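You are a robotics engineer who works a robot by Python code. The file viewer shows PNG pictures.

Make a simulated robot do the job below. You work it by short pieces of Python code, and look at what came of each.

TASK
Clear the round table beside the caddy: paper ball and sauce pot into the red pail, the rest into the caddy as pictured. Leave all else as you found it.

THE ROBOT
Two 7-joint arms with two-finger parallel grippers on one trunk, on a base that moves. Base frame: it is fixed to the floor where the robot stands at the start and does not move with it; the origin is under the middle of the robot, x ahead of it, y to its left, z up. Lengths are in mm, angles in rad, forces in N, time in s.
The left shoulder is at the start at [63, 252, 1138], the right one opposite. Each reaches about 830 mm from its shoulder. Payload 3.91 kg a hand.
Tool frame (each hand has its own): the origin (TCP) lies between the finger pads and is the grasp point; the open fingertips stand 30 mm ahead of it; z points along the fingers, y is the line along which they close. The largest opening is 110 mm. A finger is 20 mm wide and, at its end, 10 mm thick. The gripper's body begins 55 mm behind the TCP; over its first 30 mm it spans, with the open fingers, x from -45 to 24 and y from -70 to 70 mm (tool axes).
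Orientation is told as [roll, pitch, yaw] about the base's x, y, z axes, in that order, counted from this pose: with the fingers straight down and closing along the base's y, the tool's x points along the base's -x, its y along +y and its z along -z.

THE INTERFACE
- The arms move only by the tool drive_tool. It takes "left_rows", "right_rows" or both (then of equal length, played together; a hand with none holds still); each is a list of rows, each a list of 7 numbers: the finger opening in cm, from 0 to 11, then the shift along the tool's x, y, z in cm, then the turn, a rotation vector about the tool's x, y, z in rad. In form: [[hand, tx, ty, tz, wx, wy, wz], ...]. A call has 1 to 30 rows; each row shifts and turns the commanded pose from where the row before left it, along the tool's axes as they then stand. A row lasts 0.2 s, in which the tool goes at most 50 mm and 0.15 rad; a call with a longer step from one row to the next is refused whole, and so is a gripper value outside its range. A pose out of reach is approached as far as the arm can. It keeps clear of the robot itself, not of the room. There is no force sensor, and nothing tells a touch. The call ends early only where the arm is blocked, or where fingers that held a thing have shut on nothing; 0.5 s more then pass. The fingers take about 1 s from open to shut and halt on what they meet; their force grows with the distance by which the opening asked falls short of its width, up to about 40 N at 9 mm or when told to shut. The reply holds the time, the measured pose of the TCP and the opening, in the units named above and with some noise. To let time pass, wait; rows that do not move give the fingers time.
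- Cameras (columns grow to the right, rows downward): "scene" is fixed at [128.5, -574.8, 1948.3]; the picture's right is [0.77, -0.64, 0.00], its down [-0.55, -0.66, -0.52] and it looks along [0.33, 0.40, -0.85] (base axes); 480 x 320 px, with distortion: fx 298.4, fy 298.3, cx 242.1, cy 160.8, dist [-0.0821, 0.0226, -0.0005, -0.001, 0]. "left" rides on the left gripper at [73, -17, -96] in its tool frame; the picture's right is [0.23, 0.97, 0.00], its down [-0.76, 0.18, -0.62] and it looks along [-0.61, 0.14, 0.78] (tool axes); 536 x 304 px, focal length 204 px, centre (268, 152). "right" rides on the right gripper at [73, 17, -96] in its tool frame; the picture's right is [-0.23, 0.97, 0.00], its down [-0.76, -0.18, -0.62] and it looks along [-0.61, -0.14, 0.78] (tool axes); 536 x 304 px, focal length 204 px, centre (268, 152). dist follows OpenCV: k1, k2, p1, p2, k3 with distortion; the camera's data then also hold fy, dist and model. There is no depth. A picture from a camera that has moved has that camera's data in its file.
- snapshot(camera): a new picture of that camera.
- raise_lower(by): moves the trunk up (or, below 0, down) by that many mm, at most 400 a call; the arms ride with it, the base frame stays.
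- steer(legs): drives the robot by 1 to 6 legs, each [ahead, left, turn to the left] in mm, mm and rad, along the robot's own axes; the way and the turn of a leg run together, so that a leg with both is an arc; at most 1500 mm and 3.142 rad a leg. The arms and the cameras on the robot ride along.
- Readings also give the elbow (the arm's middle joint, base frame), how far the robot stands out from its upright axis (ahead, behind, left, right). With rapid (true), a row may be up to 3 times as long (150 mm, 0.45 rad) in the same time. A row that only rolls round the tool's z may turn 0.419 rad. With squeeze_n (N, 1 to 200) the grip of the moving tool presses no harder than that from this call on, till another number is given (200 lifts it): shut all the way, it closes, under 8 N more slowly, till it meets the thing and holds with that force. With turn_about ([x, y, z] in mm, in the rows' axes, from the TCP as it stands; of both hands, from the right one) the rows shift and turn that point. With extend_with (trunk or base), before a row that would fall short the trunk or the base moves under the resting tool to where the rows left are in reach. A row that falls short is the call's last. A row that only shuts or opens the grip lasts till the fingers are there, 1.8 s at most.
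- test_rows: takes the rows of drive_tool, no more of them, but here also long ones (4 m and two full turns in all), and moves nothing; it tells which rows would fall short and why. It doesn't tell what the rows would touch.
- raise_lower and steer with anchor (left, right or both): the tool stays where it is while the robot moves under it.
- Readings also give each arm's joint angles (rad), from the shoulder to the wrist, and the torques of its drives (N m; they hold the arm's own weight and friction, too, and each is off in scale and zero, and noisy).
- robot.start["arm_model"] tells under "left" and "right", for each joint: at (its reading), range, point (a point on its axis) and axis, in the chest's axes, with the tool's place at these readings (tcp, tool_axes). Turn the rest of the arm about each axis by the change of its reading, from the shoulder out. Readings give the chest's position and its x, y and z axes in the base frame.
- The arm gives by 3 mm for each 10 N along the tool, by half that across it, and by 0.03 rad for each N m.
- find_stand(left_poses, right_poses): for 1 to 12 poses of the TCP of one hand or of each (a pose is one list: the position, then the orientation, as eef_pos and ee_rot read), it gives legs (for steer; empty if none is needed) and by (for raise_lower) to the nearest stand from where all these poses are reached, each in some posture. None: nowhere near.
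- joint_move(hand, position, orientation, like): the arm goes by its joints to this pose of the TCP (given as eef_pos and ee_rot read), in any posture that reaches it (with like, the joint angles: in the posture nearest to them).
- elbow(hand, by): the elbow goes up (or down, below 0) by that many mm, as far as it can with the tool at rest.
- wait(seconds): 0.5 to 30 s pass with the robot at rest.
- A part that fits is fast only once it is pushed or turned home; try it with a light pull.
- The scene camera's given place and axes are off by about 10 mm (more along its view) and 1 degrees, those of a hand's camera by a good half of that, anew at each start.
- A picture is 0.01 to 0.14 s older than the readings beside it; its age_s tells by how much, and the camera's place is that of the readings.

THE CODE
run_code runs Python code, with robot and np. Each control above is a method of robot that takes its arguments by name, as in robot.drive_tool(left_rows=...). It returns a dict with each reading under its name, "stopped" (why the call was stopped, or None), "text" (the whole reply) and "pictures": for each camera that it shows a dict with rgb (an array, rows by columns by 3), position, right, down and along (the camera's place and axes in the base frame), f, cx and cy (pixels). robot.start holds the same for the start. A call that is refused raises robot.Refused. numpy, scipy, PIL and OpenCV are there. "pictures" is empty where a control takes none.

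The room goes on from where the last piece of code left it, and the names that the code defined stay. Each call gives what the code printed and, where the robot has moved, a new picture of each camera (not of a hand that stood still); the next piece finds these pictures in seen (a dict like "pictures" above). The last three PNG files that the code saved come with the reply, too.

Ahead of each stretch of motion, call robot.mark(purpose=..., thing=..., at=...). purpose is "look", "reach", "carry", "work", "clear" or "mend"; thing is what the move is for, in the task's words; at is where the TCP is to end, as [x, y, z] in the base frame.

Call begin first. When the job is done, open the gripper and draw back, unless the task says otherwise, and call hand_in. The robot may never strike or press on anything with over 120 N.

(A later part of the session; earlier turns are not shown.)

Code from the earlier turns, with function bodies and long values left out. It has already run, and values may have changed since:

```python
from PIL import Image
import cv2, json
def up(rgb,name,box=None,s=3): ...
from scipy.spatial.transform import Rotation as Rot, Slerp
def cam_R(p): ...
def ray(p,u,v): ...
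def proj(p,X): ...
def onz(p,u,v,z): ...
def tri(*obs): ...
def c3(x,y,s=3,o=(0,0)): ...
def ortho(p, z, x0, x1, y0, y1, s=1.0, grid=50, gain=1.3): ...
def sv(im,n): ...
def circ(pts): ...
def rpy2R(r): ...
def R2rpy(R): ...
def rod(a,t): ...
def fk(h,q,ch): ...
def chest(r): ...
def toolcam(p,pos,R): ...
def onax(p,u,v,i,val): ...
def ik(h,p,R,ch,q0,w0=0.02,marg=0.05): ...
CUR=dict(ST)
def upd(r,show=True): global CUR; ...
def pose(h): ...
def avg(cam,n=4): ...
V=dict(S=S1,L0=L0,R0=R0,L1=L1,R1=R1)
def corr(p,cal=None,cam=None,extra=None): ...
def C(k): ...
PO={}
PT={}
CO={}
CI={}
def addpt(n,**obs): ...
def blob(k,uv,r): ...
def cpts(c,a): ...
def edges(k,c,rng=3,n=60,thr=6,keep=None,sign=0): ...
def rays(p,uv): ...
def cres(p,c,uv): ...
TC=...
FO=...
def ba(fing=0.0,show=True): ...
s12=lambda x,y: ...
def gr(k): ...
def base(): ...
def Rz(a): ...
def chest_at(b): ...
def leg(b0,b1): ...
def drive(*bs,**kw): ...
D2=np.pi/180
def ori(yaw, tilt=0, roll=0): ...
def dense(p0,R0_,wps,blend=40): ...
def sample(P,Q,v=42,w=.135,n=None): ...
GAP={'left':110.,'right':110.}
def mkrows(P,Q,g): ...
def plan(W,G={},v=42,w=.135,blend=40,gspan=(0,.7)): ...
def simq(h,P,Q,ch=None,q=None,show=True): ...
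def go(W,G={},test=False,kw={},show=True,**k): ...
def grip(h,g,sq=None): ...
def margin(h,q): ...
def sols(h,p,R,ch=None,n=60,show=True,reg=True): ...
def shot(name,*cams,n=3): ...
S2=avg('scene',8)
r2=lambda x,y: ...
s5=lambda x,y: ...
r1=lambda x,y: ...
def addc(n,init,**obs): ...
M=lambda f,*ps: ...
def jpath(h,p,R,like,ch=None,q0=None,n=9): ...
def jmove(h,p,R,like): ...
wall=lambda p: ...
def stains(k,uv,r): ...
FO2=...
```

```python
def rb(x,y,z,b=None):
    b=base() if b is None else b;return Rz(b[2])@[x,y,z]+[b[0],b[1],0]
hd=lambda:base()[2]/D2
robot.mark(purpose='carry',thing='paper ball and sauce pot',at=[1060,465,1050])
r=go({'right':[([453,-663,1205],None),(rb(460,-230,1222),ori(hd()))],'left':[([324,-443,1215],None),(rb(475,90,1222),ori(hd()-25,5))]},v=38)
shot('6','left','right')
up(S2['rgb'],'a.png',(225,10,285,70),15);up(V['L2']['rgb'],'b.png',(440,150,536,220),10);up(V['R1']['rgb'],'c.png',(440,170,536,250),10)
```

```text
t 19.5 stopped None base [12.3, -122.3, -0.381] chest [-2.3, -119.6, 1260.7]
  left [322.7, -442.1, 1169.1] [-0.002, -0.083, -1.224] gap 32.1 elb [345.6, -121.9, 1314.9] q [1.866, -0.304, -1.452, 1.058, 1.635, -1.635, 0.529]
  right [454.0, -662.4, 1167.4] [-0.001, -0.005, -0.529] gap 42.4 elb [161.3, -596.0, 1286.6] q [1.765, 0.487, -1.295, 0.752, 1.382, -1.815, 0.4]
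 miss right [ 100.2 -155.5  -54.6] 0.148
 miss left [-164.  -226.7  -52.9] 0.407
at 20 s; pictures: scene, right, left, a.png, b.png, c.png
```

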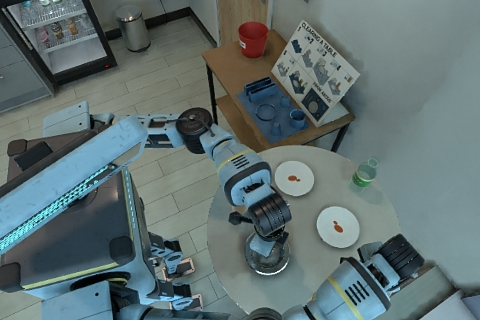

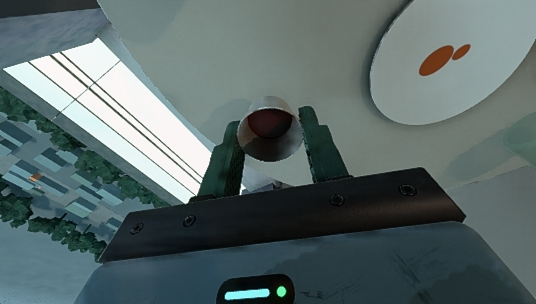

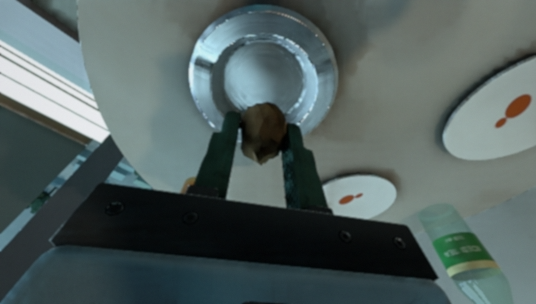

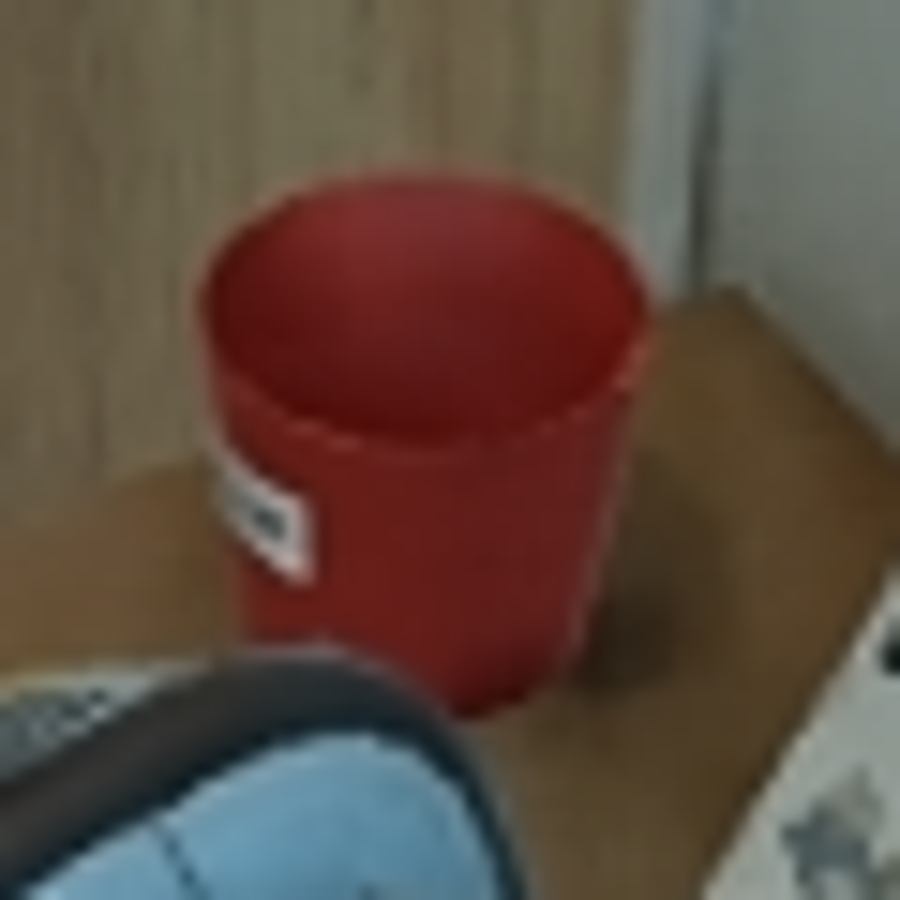

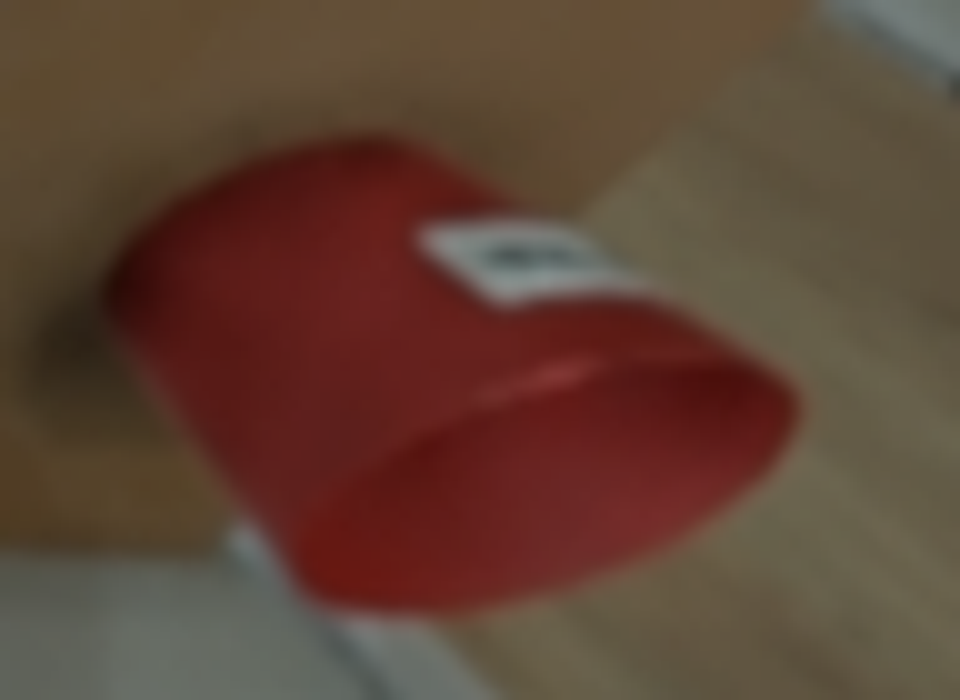

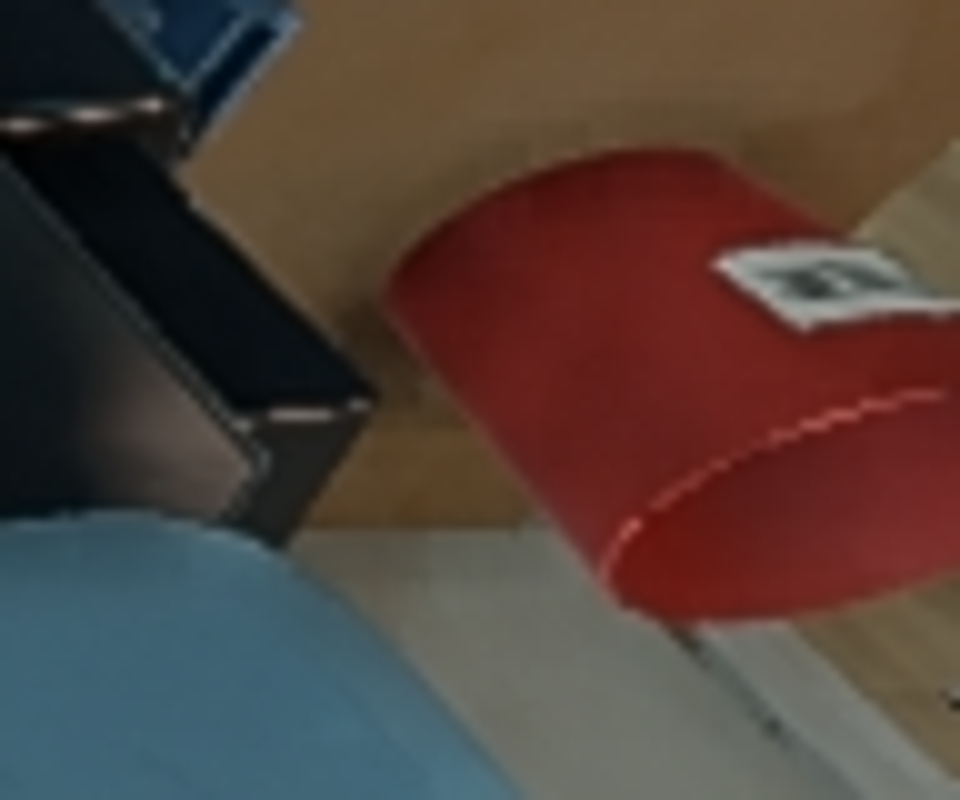

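```python
print(r['text'])
go({'right':[([440,-640,1210],None),(rb(460,-230,1222),ori(hd()))],'left':[([335,-415,1210],None),(rb(475,90,1222),ori(hd()-25,5))]},v=38,test=True)
addc('pail',[1060,465,990,77],S=M(lambda x,y:c3(x,y,15,(225,10)),(200,305),(280,200),(420,170),(570,210),(652,315),(570,420),(440,452),(290,420)),L2=M(lambda x,y:c3(x,y,10,(440,150)),(285,560),(380,460),(560,375),(720,355),(805,410),(690,530),(500,605),(350,612)),R1=M(lambda x,y:c3(x,y,10,(440,170)),(603,580),(680,487),(830,420),(930,395),(720,622),(880,597)))
addc('pailb',[1060,465,850,62],S=M(lambda x,y:c3(x,y,7,(220,10)),(150,298),(180,326),(230,338),(285,322)),L2=M(lambda x,y:c3(x,y,10,(440,150)),(103,300),(150,222),(260,158),(380,130)),R1=M(lambda x,y:c3(x,y,10,(440,170)),(385,295),(450,215),(560,160),(690,148)))
ba(0.5,False);print({k:CI[k] for k in('pail','pailb','tab')},PT['cNL'],PT['cNR'])
```

```text
time: 19.5
left_eef_pos: [322.7, -442.1, 1169.1]
left_ee_rot: [-0.002, -0.083, -1.224]
left_finger_gap: 32.1
left_joint angles: [1.866, -0.304, -1.452, 1.058, 1.635, -1.635, 0.529]
left_joint torques: [15.6, 1.77, 7.38, -0.18, 0.07, -0.01, -0.16]
left_elbow: [345.6, -121.9, 1314.9]
left hand out of reach, approached as far as the arm can: row 3 (row 3: the arm would meet the robot's body; short by 24.0 mm and 0.0 rad)
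right_eef_pos: [454.0, -662.4, 1167.4]
right_ee_rot: [-0.001, -0.005, -0.529]
right_finger_gap: 42.4
right_joint angles: [1.765, 0.487, -1.295, 0.752, 1.382, -1.815, 0.4]
right_joint torques: [18.32, -0.64, 4.44, 1.44, 0.07, 0.06, 0.09]
right_elbow: [161.3, -596.0, 1286.6]
left joints allow a turn about the tool's z of: [3.491, -0.873]
right joints allow a turn about the tool's z of: [2.618, -3.316]
trunk travel left (down, up): [-512.0, 2.0]
robot x, y, heading: [12.3, -122.3, -0.381]
stands out: [655.0, 280.0, 321.0, 450.0]
chest position: [-2.3, -119.6, 1260.7]
chest axes: [[0.9216, -0.3661, -0.1291], [0.3692, 0.9293, 0.0], [0.12, -0.0476, 0.9916]]
right sim err 0.0009 q [ 1.74  0.69 -1.16  1.64  1.64 -2.    0.98] elbow [ 107. -639. 1282.]
left sim err 0.001 q [ 1.9   0.41 -1.39  1.53  1.69 -1.77  0.71] elbow [ 436.   91. 1327.]
10 rows: every row is in reach
{'pail': array([1057.8  ,  453.093,  974.749,   77.707]), 'pailb': array([1060.943,  458.609,  841.775,   64.513]), 'tab': array([ 465.384, -461.144, 1065.44 ,  300.425])} [776.465 258.244 843.573] [707.303 -74.126 836.759]
at 20 s; pictures: scene
```

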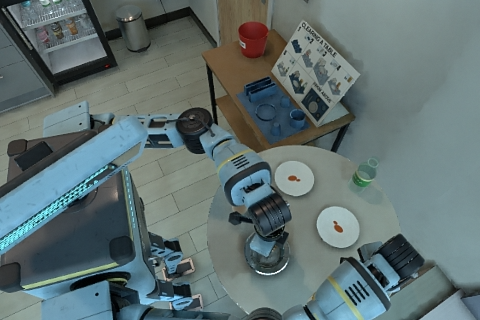

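```python
def go(W,G={},test=False,kw={},show=True,force=False,**k):
    rows,paths=plan(W,G,**k);n=len(next(iter(rows.values())));tr={}
    for h,(P,Q) in paths.items():
        idx=np.unique(np.linspace(0,n,min(n,30)+1).round().astype(int));tr[h+'_rows']=mkrows(P[idx],Q[idx],[G.get(h,GAP[h])]*40)
        if test:simq(h,P,Q)
    t=robot.test_rows(**tr)['text']
    if test:print(n,'rows:',t);return
    if 'every row is in reach' not in t and not force:raise RuntimeError('not moved: '+t)
    nc=int(np.ceil(n/30));m=int(np.ceil(n/nc))
    for i in range(0,n,m):
        r=upd(robot.drive_tool(**{a:b[i:i+m] for a,b in rows.items()},**kw),False)
        for h in W:GAP[h]=rows[h+'_rows'][i:i+m][-1][0]*10
        if r['stopped'] or 'out of reach' in r['text']:print(r['text']);raise RuntimeError('stopped')
    if show:upd(r)
    for h,(P,Q) in paths.items():
        p,R=pose(h);print(' miss',h,(p-P[-1]).round(1),round(float((Q[-1].inv()*Rot.from_matrix(R)).magnitude()),3),'tq',r[h+'_joint torques'])
    return r
robot.mark(purpose='carry',thing='paper ball and sauce pot',at=[1015,554,1222])
r=go({'right':[([440,-640,1210],None),(rb(460,-230,1222),ori(hd()))],'left':[([335,-415,1210],None),(rb(475,90,1222),ori(hd()-25,5))]},v=38)
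r=drive([545,435,.04])
shot('7','left','right');up(V['R7']['rgb'],'a.png',(0,0,536,240),3);up(V['L7']['rgb'],'b.png',(0,0,536,240),3)
```

```text
t 22.0 stopped None base [12.3, -122.3, -0.381] chest [-2.3, -119.7, 1260.7]
  left [487.1, -214.8, 1220.6] [0.0, -0.09, -0.811] gap 31.7 elb [438.9, 93.1, 1320.5] q [1.885, 0.412, -1.375, 1.538, 1.676, -1.775, 0.717]
  right [354.3, -507.3, 1221.5] [-0.003, -0.003, -0.383] gap 42.4 elb [89.4, -641.5, 1331.3] q [1.97, 0.733, -1.492, 1.644, 1.792, -1.813, 0.949]
 miss right [ 0.5 -0.4 -0.5] 0.005 tq [14.21, -2.41, 7.42, -1.34, 0.13, 0.0, 0.13]
 miss left [ 0.4  0.6 -1.4] 0.007 tq [17.33, -1.22, 8.0, -0.18, -0.02, 0.05, -0.26]
t 28.8 stopped stopped in leg 1: the robot was blocked; the commanded pose is now the measured one base [66.1, -84.2, -0.341] chest [54.7, -79.2, 1260.9]
  left [547.1, -157.4, 1219.3] [-0.001, -0.091, -0.776] gap 31.7 elb [483.3, 146.0, 1323.1] q [1.885, 0.41, -1.375, 1.536, 1.676, -1.775, 0.717]
  right [425.9, -454.4, 1221.9] [-0.002, -0.002, -0.345] gap 42.4 elb [164.5, -598.3, 1329.7] q [1.969, 0.733, -1.492, 1.644, 1.792, -1.813, 0.949]
at 29 s; pictures: scene, right, left, a.png, b.png
```

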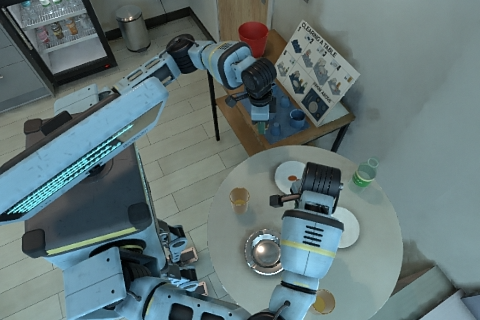

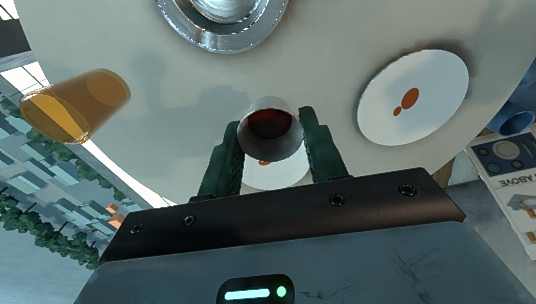

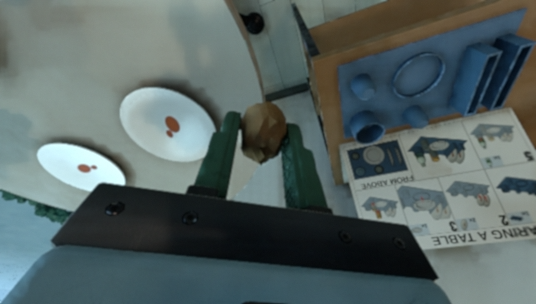

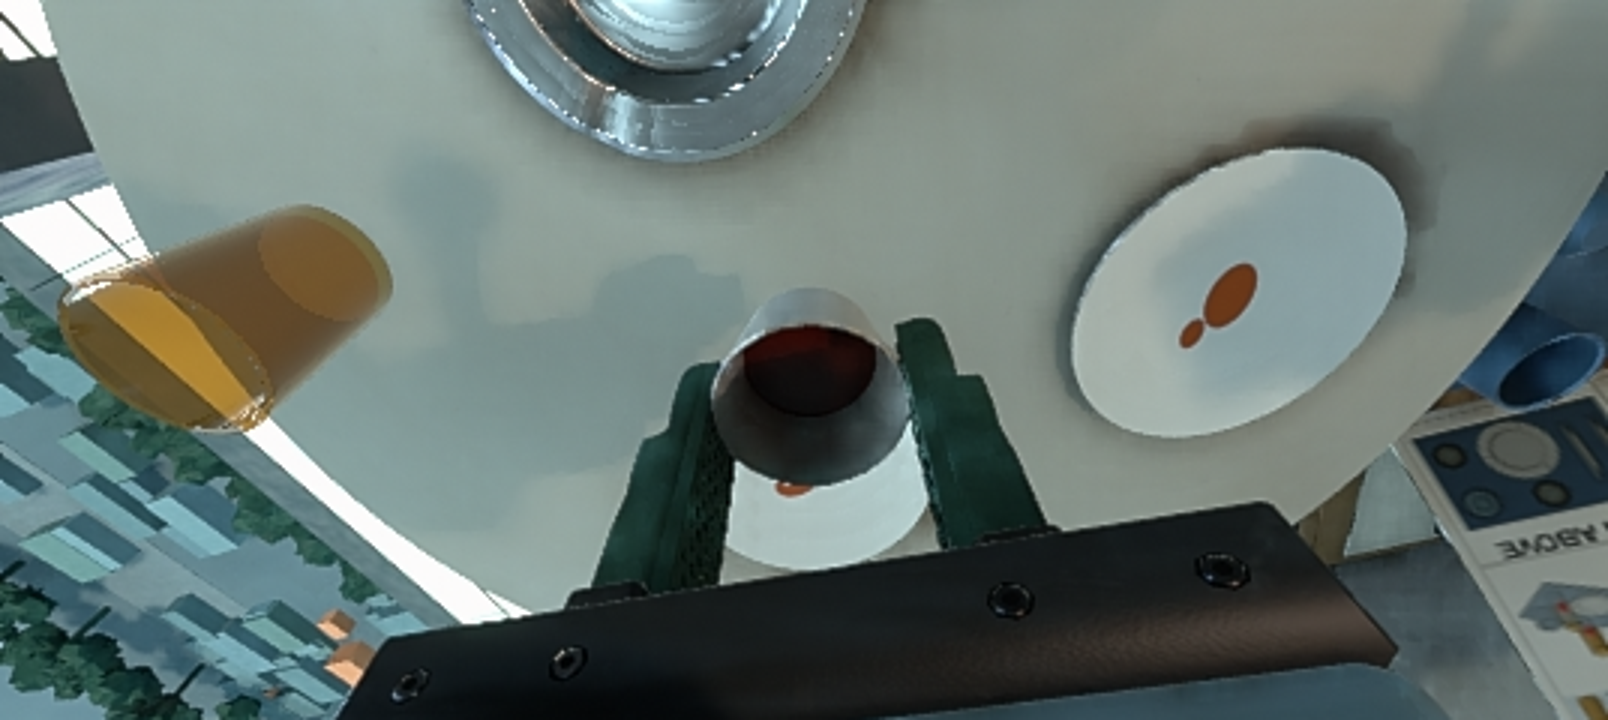

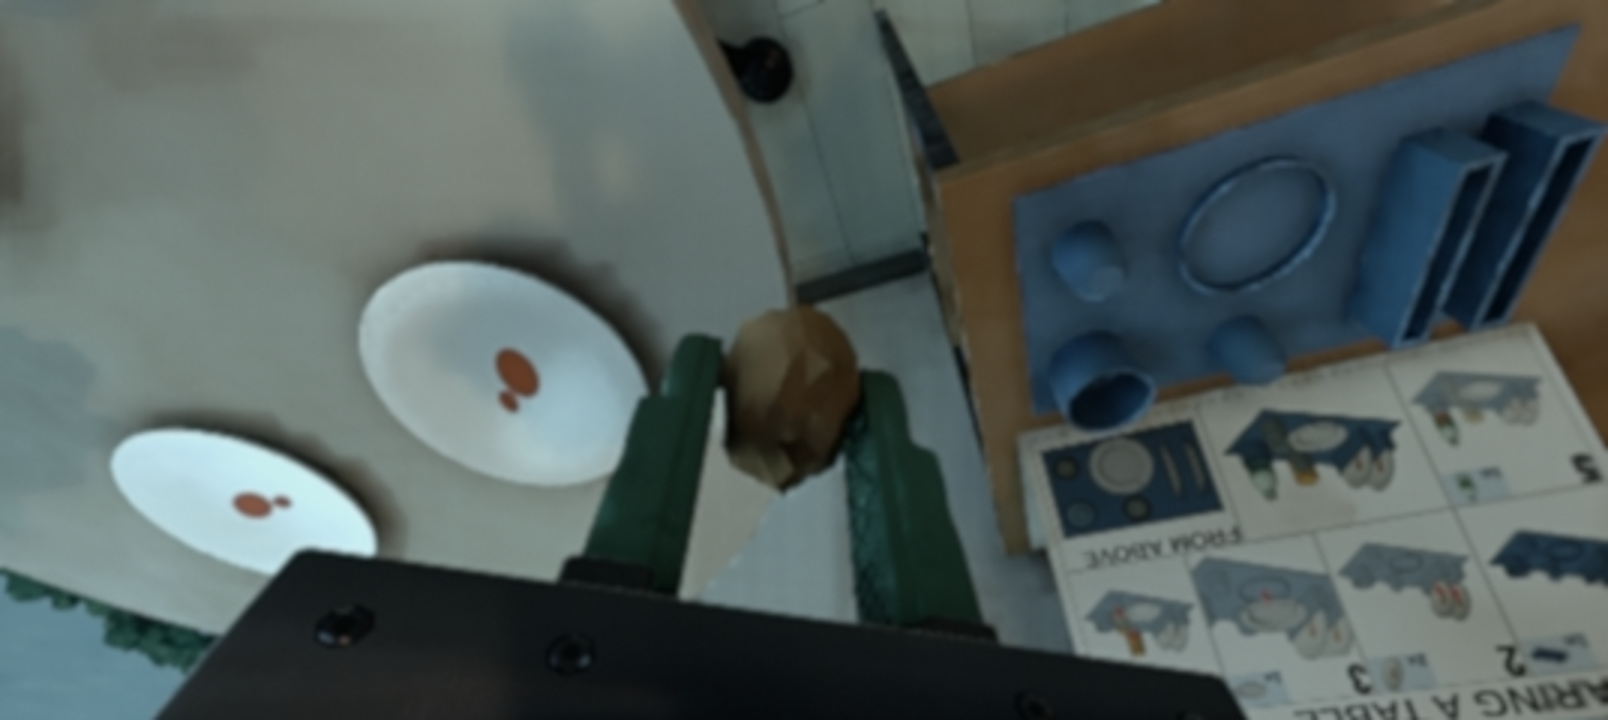

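```python
print(r['text'])
S7=avg('scene',6);up(S7['rgb'],'a.png',(60,120,420,320),4)
d=np.abs(S7['rgb'].astype(int)-S2['rgb']).clip(0,60)*4;up(d.astype(np.uint8),'b.png',(60,120,420,320),4)
V['T']=S7;print(stains('T',(293,178),9),stains('S',(293,178),9));del V['T']
```

```text
time: 28.8
left_eef_pos: [547.1, -157.4, 1219.3]
left_ee_rot: [-0.001, -0.091, -0.776]
left_finger_gap: 31.7
left_joint angles: [1.885, 0.41, -1.375, 1.536, 1.676, -1.775, 0.717]
left_joint torques: [16.44, -0.28, 8.39, -0.98, -0.06, -0.01, -0.14]
left_elbow: [483.3, 146.0, 1323.1]
right_eef_pos: [425.9, -454.4, 1221.9]
right_ee_rot: [-0.002, -0.002, -0.345]
right_finger_gap: 42.4
right_joint angles: [1.969, 0.733, -1.492, 1.644, 1.792, -1.813, 0.949]
right_joint torques: [13.8, -2.06, 7.02, -1.43, 0.07, 0.13, 0.07]
right_elbow: [164.5, -598.3, 1329.7]
trunk travel left (down, up): [-512.0, 2.0]
robot x, y, heading: [66.1, -84.2, -0.341]
stands out: [516.0, 280.0, 428.0, 523.0]
chest position: [54.7, -79.2, 1260.9]
chest axes: [[0.9346, -0.3315, -0.1291], [0.3344, 0.9424, 0.0004], [0.1215, -0.0436, 0.9916]]
stopped in leg 1: the robot was blocked; the commanded pose is now the measured one
[(np.float64(292.0699869791667), np.float64(177.83919270833334))] [(np.float64(292.0669482846902), np.float64(177.81067588325652))]
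at 29 s; pictures: a.png, b.png
```

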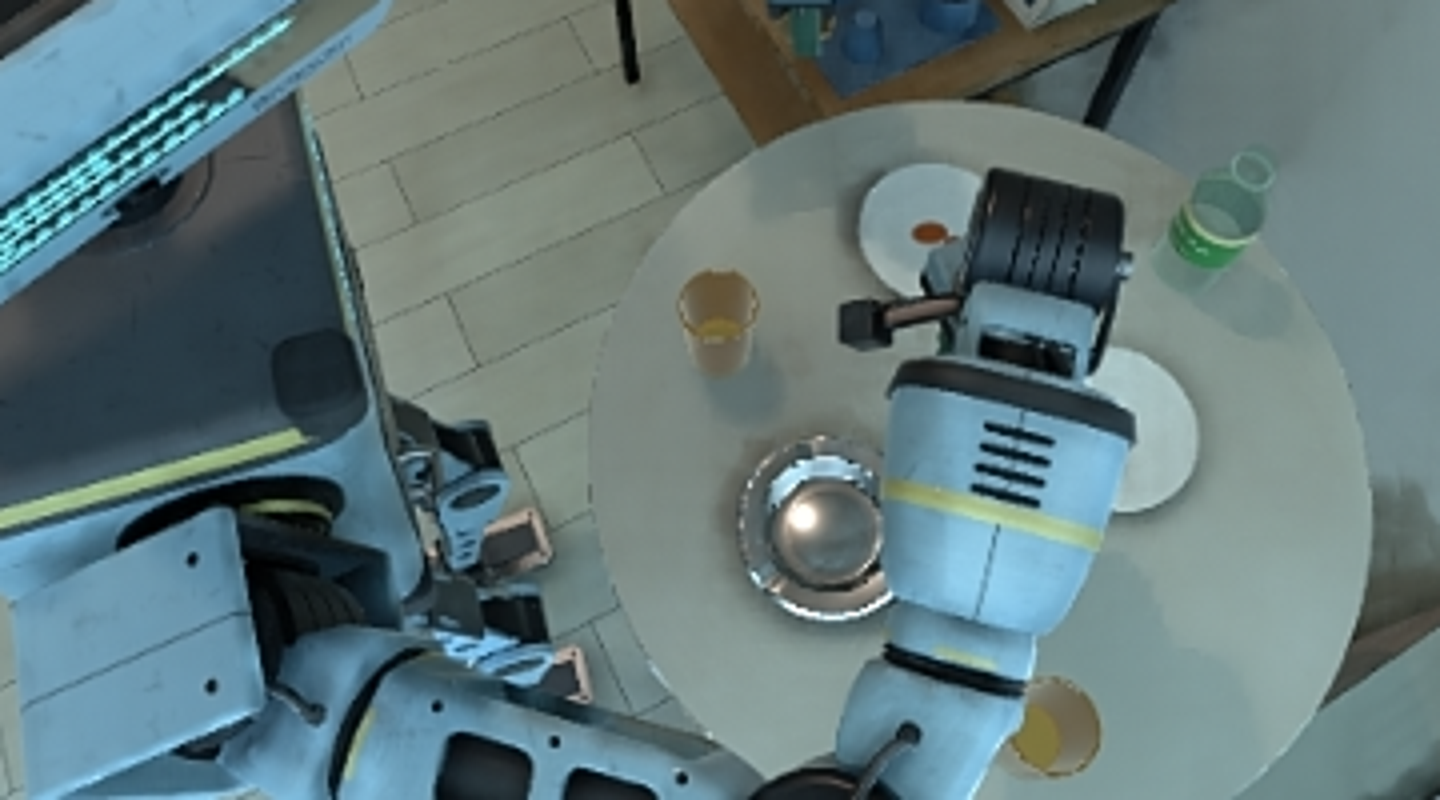

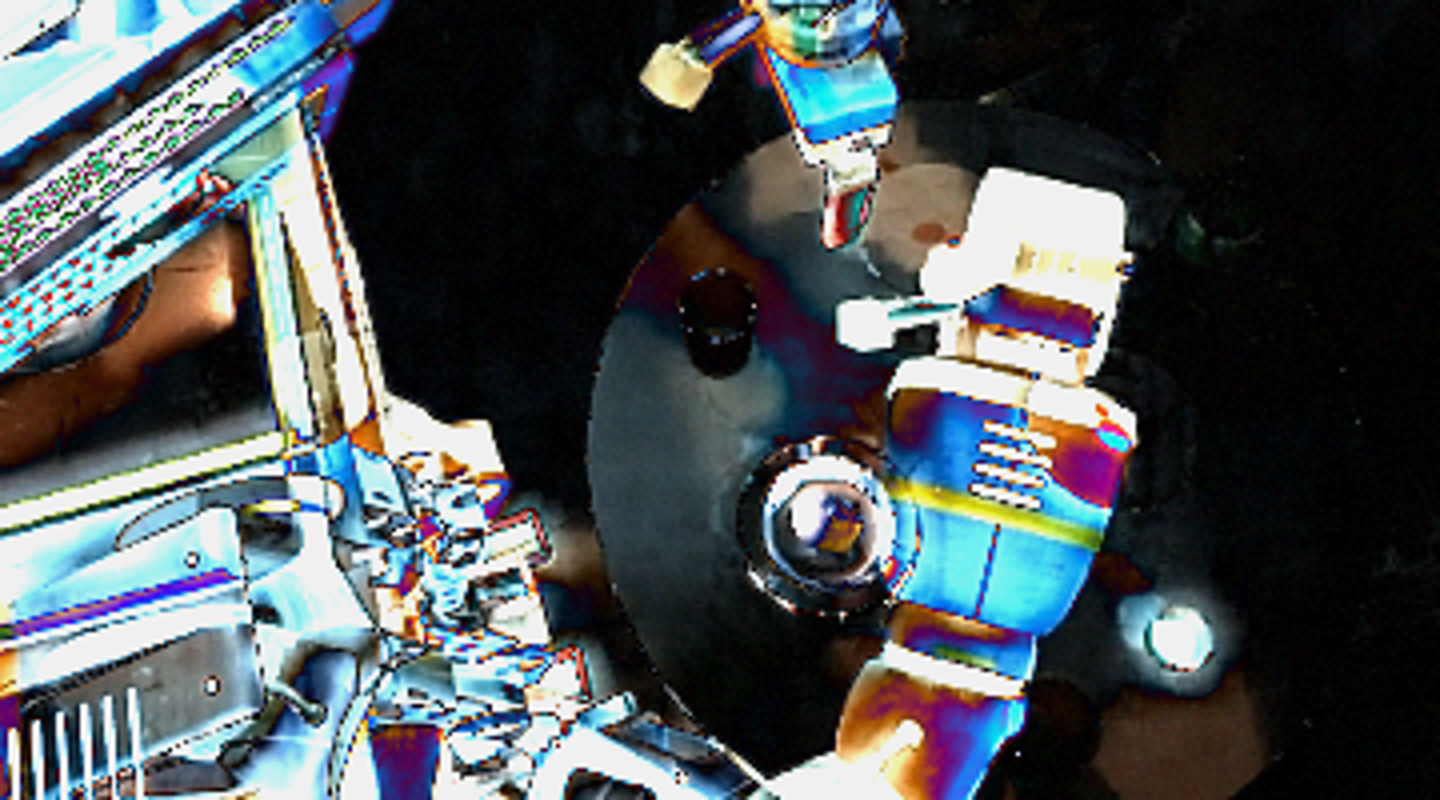

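```python
addpt('cNR',L7=c3(1013,199));addpt('cNL',L7=c3(1582,23));addpt('cFR',L7=c3(1032,418));addpt('postBR',L7=c3(1017,436))
for n,k,a in(('stA','L7',((172,126),16)),('stB','L7',((86,168),14)),('stA','R7',((406,101),20))):
    s=stains(k,*a);addpt(n,**{k:s[0]})
    if len(s)>1:addpt(n+'s',**{k:s[1]})
ba(.5,False);print({k:PT[k] for k in('cNR','cNL','cFR','leg')},CI['pail'],CI['tab'])
e0=onz(C('L7'),*c3(938,178),836);e1=onz(C('S'),201,54,836);print(e0,e1)
U=np.array([e1[1]-e0[1],e0[0]-e1[0],0]);U/=np.linalg.norm(U);print(U,np.arctan2(U[1],U[0])/D2)
edge=lambda b:(e0-[b[0],b[1],0])@U
for b in([480,500,0.0],[480,500,.05],[490,550,-.05]):
    print(b,edge(b));ch=chest_at(b)
    for h,p,R in(('left',[1062,475,925],ori(-20,15)),('right',[1068,440,905],ori(10,0))):
        p0,R0_,_,_=fk(h,CUR[h+'_joint angles'],ch)
        simq(h,*sample(*dense(p0,R0_,[(np.add(p,[0,0,130]),R),(p,R)])),ch)
src=np.float32([c3(1017,436),c3(1532,323)])
im=V['L7']['rgb'];up(np.ascontiguousarray(np.clip(im[100:255,330:536][::-1,::-1]*1.7,0,255).astype(np.uint8)),'a.png',None,7)
```

```text
{'cNR': array([706.266, -72.323, 838.003]), 'cNL': array([775.603, 258.991, 845.649]), 'cFR': array([ 916.523, -121.273,  843.754]), 'leg': array([858.273, 612.074, -22.447])} [1057.362  454.259  975.676   77.802] [ 465.465 -460.535 1065.797  300.352]
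[ 662.976 -113.524  836.   ] [827.152 624.278 836.   ]
[ 0.976 -0.217  0.   ] -12.545066440811166
[480, 500, 0.0] 311.86945655560464
left sim err 0.001 q [ 1.45 -0.04 -1.62  0.85  1.25 -1.15  0.61] elbow [ 808.  711. 1174.]
right sim err 0.0002 q [ 1.45 -0.05 -1.68  0.55  1.52 -1.31  0.44] elbow [ 808.  294. 1175.]
[480, 500, 0.05] 311.86945655560464
left sim err 0.0009 q [ 1.44 -0.13 -1.62  0.73  1.27 -1.14  0.53] elbow [ 793.  695. 1174.]
right sim err 0.0001 q [ 1.46  0.08 -1.68  0.71  1.51 -1.31  0.53] elbow [ 823.  270. 1176.]
[490, 550, -0.05] 312.9685749329136
left sim err 0.001 q [ 1.45 -0.1  -1.64  0.81  1.25 -1.16  0.68] elbow [ 824.  725. 1175.]
right sim err 0.0001 q [ 1.46  0.06 -1.68  0.7   1.51 -1.31  0.44] elbow [ 809.  293. 1176.]
at 29 s; pictures: a.png
```

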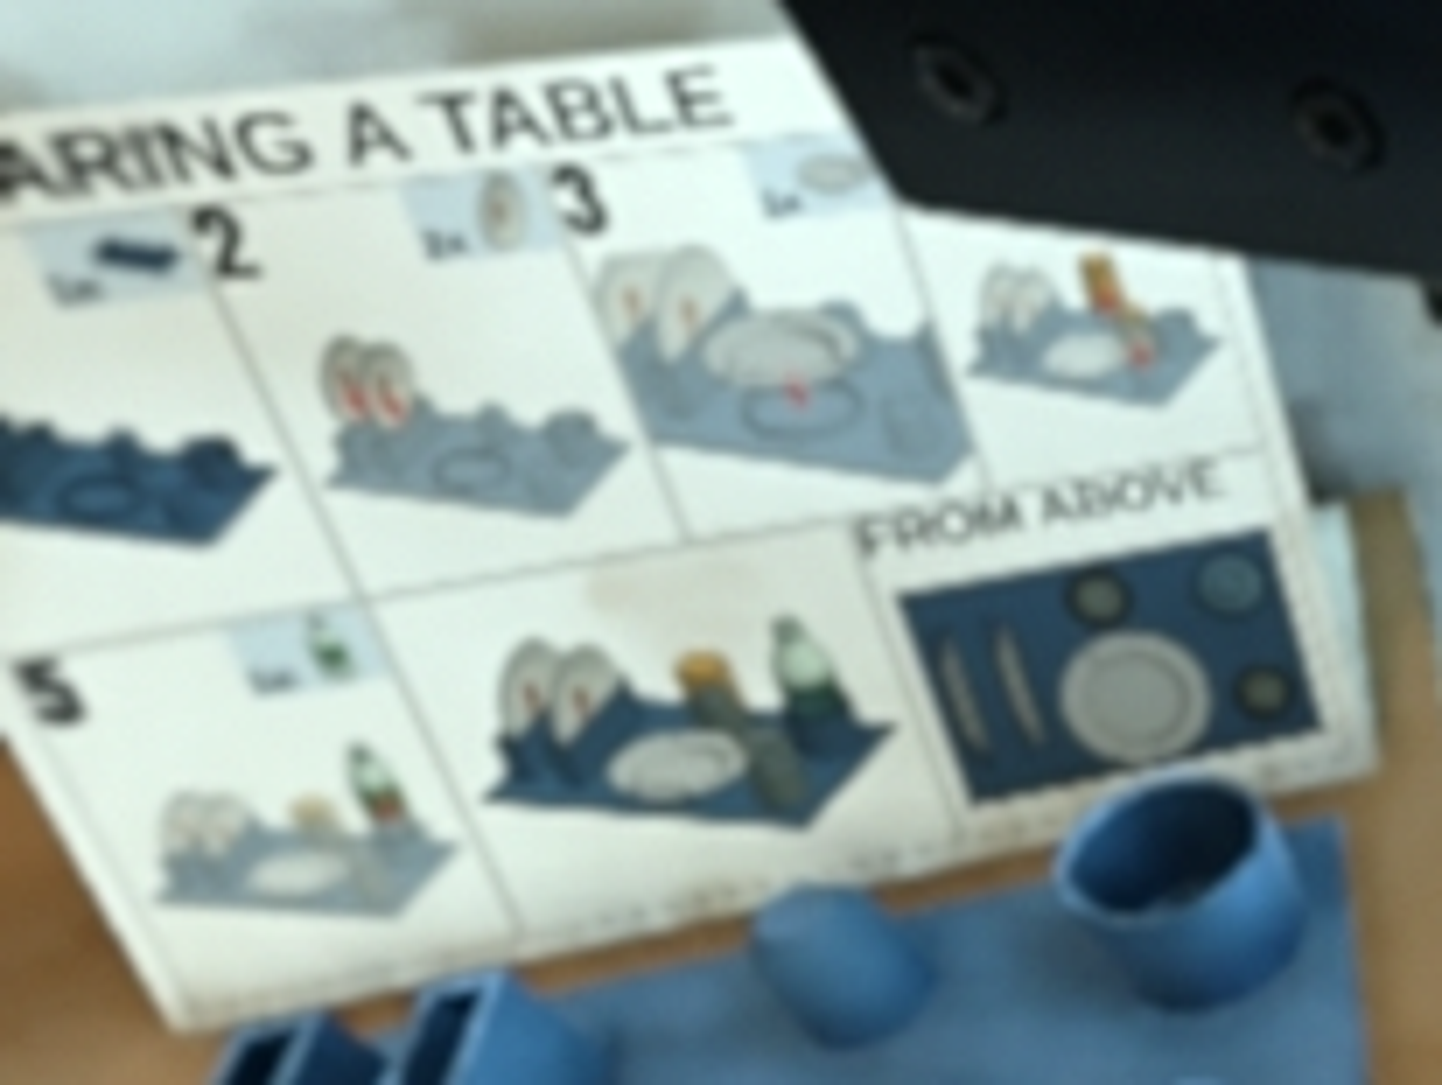

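```python
robot.mark(purpose='carry',thing='paper ball and sauce pot',at=[950,610,1222])
r=drive([130,70,-.3],[480,500,.04])
shot('8','left','right');up(V['R8']['rgb'],'a.png',(0,0,536,240),3);up(V['L8']['rgb'],'b.png',(0,0,536,240),3)
```

```text
t 35.6 stopped None base [483.8, 497.2, 0.04] chest [469.6, 498.0, 1261.5]
  left [954.1, 608.4, 1220.2] [0.001, -0.091, -0.394] gap 31.7 elb [787.1, 865.0, 1321.6] q [1.885, 0.41, -1.375, 1.536, 1.676, -1.775, 0.717]
  right [952.2, 286.4, 1221.1] [-0.001, 0.0, 0.033] gap 42.4 elb [762.5, 57.4, 1333.0] q [1.969, 0.733, -1.492, 1.644, 1.792, -1.813, 0.949]
at 36 s; pictures: scene, right, left, a.png, b.png
```

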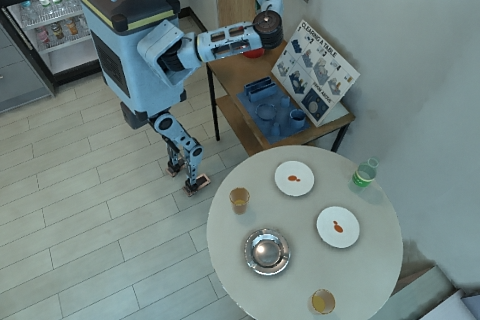

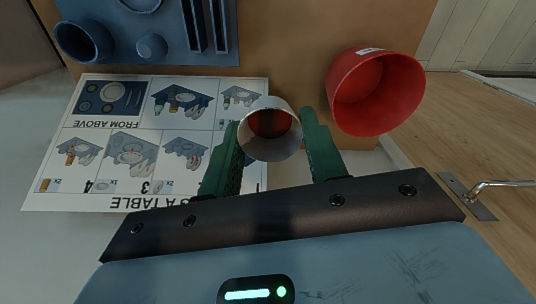

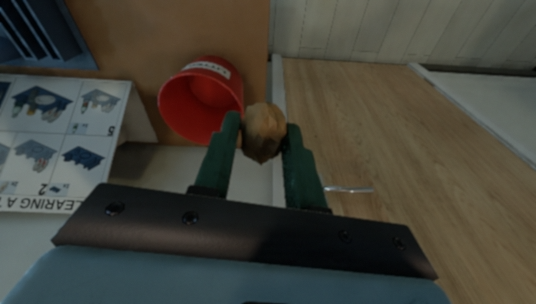

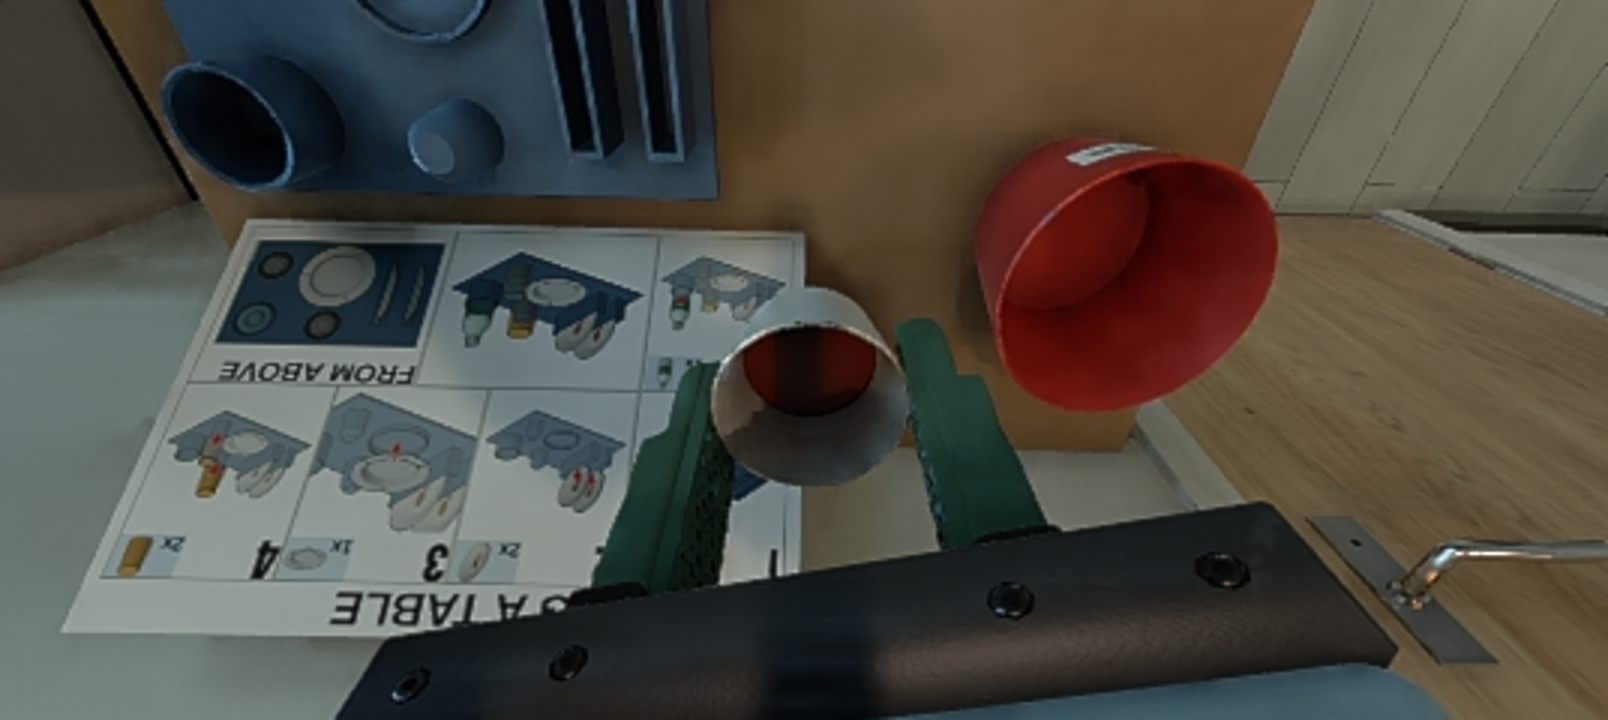

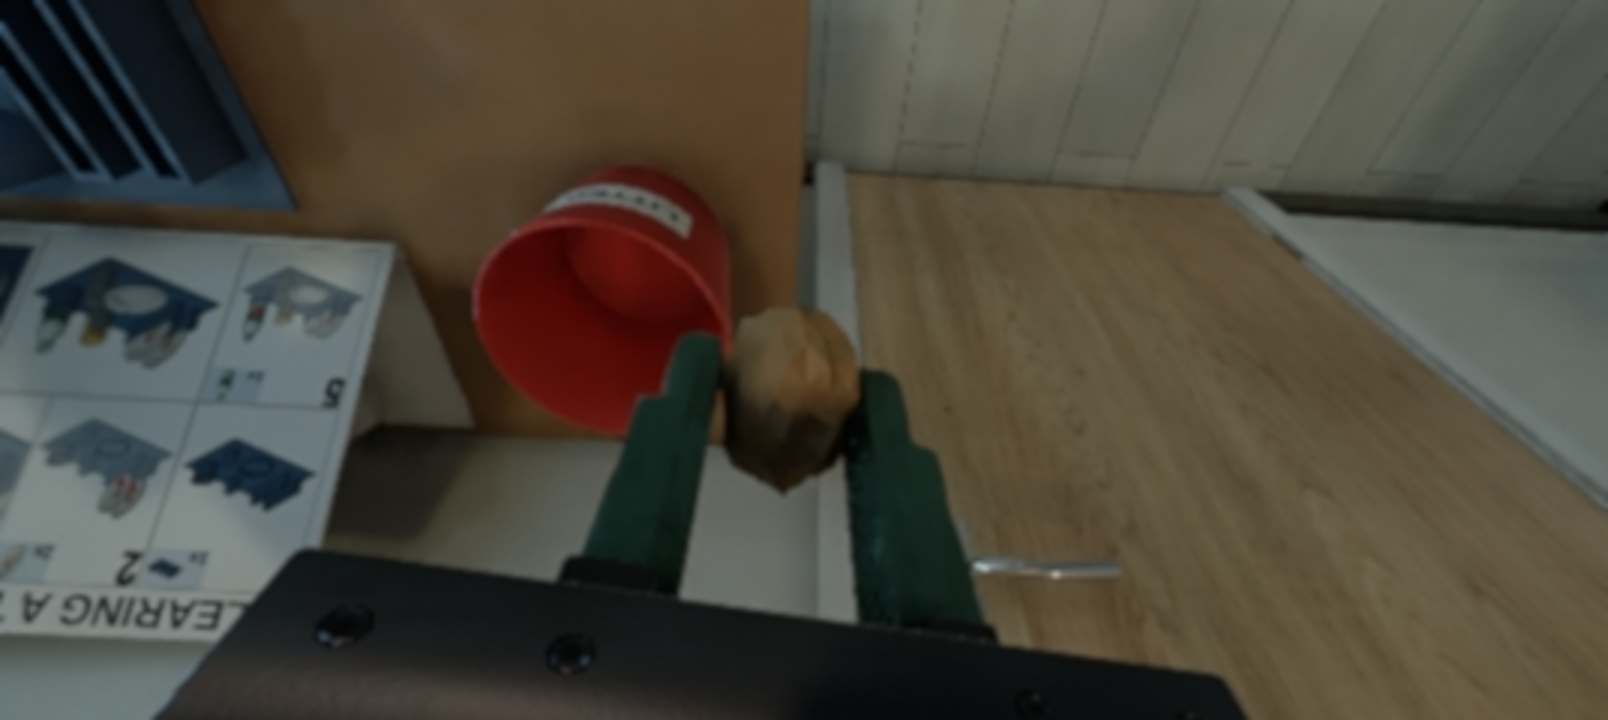

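```python
S8=avg('scene',8)
def zoom(k,box,s,name,gain=1.5,flip=False):
    im=np.clip((V[k] if isinstance(k,str) else k)['rgb']*float(gain),0,255).astype(np.uint8);up(im,name,box,s)
    if flip:Image.open(name).rotate(180).save(name)
zoom('R8',(20,70,240,212),7,'a.png',1.7,True);zoom('R8',(45,0,275,85),7,'b.png',2);zoom('L7',(330,0,536,150),7,'c.png',2)
addc('pail',None,R8=M(c3,(997,330),(1030,240),(1100,180),(1185,157),(1255,185),(1279,250),(1235,345),(1160,400),(1090,411),(1025,385)),L8=M(c3,(473,305),(505,240),(580,218),(670,250),(720,315),(610,432),(520,390)))
addc('pailb',None,R8=M(c3,(975,245),(1000,185),(1050,146),(1095,137)),L8=M(c3,(600,170),(650,167),(705,200),(728,250)))
addpt('cFL',R8=c3(719,199),L8=c3(297,211));addpt('postBL',R8=c3(803,231),L8=c3(397,242),L7=c3(1532,323),S=s12(553,72));addpt('postBR',R8=c3(246,219));addpt('postTR',R8=c3(61,632))
ba(.5)
```

```text
stA [ 551.2 -317.9 1071.7] {'S': 0.1, 'L0': 0.1, 'L1': 0.1, 'R1': 0.2, 'L2': 0.2, 'R2': 0.2, 'L7': 0.1, 'R7': 0.3}
stB [ 536.2 -532.5 1071.8] {'S': 0.1, 'R1': 0.3, 'R3': 0.2, 'R4': 0.1, 'L7': 0.2}
cNR [705.6 -71.4 841.8] {'S': 0.3, 'L0': 0.5, 'L1': 1.0, 'L2': 0.8, 'L7': 0.7}
cNL [774.8 258.9 849.9] {'S': 0.4, 'L0': 0.6, 'L1': 0.4, 'R0': 0.6, 'L2': 0.8, 'L7': 0.2}
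cFR [ 915.6 -120.1  847.5] {'S': 0.4, 'L0': 0.7, 'L1': 0.4, 'L7': 0.9}
leg [858.8 613.3 -14.1] {'S': 0.3, 'L0': 0.3, 'L1': 0.4, 'R0': 0.5, 'R1': 0.6, 'L2': 0.7}
postBR [ 930.5 -142.   851.1] {'S': 0.3, 'L1': 1.3, 'L0': 0.5, 'L2': 0.3, 'L7': 0.3, 'R8': 0.5}
foot1 [ 323.3 -256.9   34.2] {'R2': 0.9, 'R0': 0.8}
mul [ 159.1 -893.2  634.9] {'R0': 0.3, 'R1': 0.2, 'R2': 0.2}
mul2 [ 104.9 -883.8  631. ] {'R0': 0.3, 'R1': 0.6, 'R2': 0.2}
stAs [ 561.1 -335.7 1071. ] {'L0': 0.3, 'L1': 0.1, 'R1': 0.3, 'L2': 0.2, 'L4': 0.4, 'L7': 0.2, 'R7': 0.1}
stBs [ 543.5 -514.2 1071.7] {'R3': 0.2, 'R4': 0.1}
postTR [1079.4 -174.9 1111.3] {'S': 0.4, 'R3': 0.3, 'R8': 0.0}
cFL [986.5 211.2 853.9] {'R8': 0.2, 'L8': 0.2}
postBL [1022.3  268.1  850.9] {'R8': 0.6, 'L8': 0.4, 'L7': 0.2, 'S': 0.3}
tab [ 465.3 -459.5 1067.3  300. ] {'S': (13, 0.43), 'R0': (9, 0.83), 'R1': (10, 0.38), 'L1': (5, 0.37), 'R2': (10, 0.97), 'L2': (10, 0.63), 'R3': (8, 0.23), 'R4': (7, 0.29), 'L4': (5, 0.48)}
plA [ 554.7 -322.7 1078.6   65.7] {'S': (60, 0.19), 'L0': (41, 0.16), 'L1': (60, 0.13), 'R1': (31, 0.19), 'L2': (60, 0.11), 'R2': (34, 0.07), 'L4': (8, 0.66)}
plB [ 538.6 -527.8 1078.5   65.4] {'S': (60, 0.17), 'R1': (34, 0.17), 'L2': (27, 0.06), 'R3': (60, 0.16), 'R4': (10, 0.14)}
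pot [ 452.3 -661.  1093.9   22.2] {'S': (6, 0.56), 'L2': (6, 0.48), 'R4': (8, 0.1), 'R3': (4, 0.18)}
ash [ 322.4 -443.3 1085.2   66.7] {'S': (8, 0.4), 'R1': (8, 0.37), 'L2': (6, 0.37), 'R0': (8, 0.27), 'L4': (5, 0.23)}
tLr [ 354.4 -282.7 1151.5   28.6] {'S': (8, 0.16), 'R1': (6, 0.27), 'L2': (5, 0.1), 'R2': (6, 0.32)}
tRr [ 329.5 -635.8 1153.9   28.1] {'S': (8, 0.27), 'R1': (6, 0.24), 'R0': (6, 0.33), 'R3': (8, 0.25)}
tLb [ 351.8 -284.  1066.7   22.3] {'S': (3, 0.13), 'R1': (4, 0.19), 'R0': (4, 0.08), 'R2': (4, 0.09)}
tRb [ 328.6 -635.6 1068.7   23.4] {'R1': (4, 0.23), 'R0': (4, 0.17), 'R2': (3, 0.1), 'L2': (4, 0.4)}
ashI [ 322.9 -442.5 1088.1   48.4] {'L4': (8, 0.23), 'R1': (8, 0.22), 'S': (4, 0.45)}
ashB [ 320.3 -440.3 1076.2   37.9] {'L4': (7, 0.29), 'R1': (4, 0.31)}
pail [1061.3  460.5  977.6   79. ] {'S': (8, 0.2), 'L2': (8, 0.39), 'R1': (6, 0.18), 'R8': (10, 0.25), 'L8': (7, 0.29)}
pailb [1061.3  461.1  847.4   64.6] {'S': (4, 0.06), 'L2': (4, 0.1), 'R1': (4, 0.08), 'R8': (4, 0.43), 'L8': (4, 0.13)}
right finger res [-0.8 -0.8  0.  -1.3]
left finger res [-0.8  0.3  0.1 -1.2]
{'scene': array([-2.48 , -8.45 ,  6.288,  0.009,  0.002, -0.005]), 'left': array([ 4.322, -2.359, -5.583,  0.003, -0.005, -0.002]), 'right': array([-1.543,  3.368, -9.17 , -0.012,  0.001,  0.002])} 240.9328867863311
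at 36 s; pictures: a.png, b.png, c.png
```

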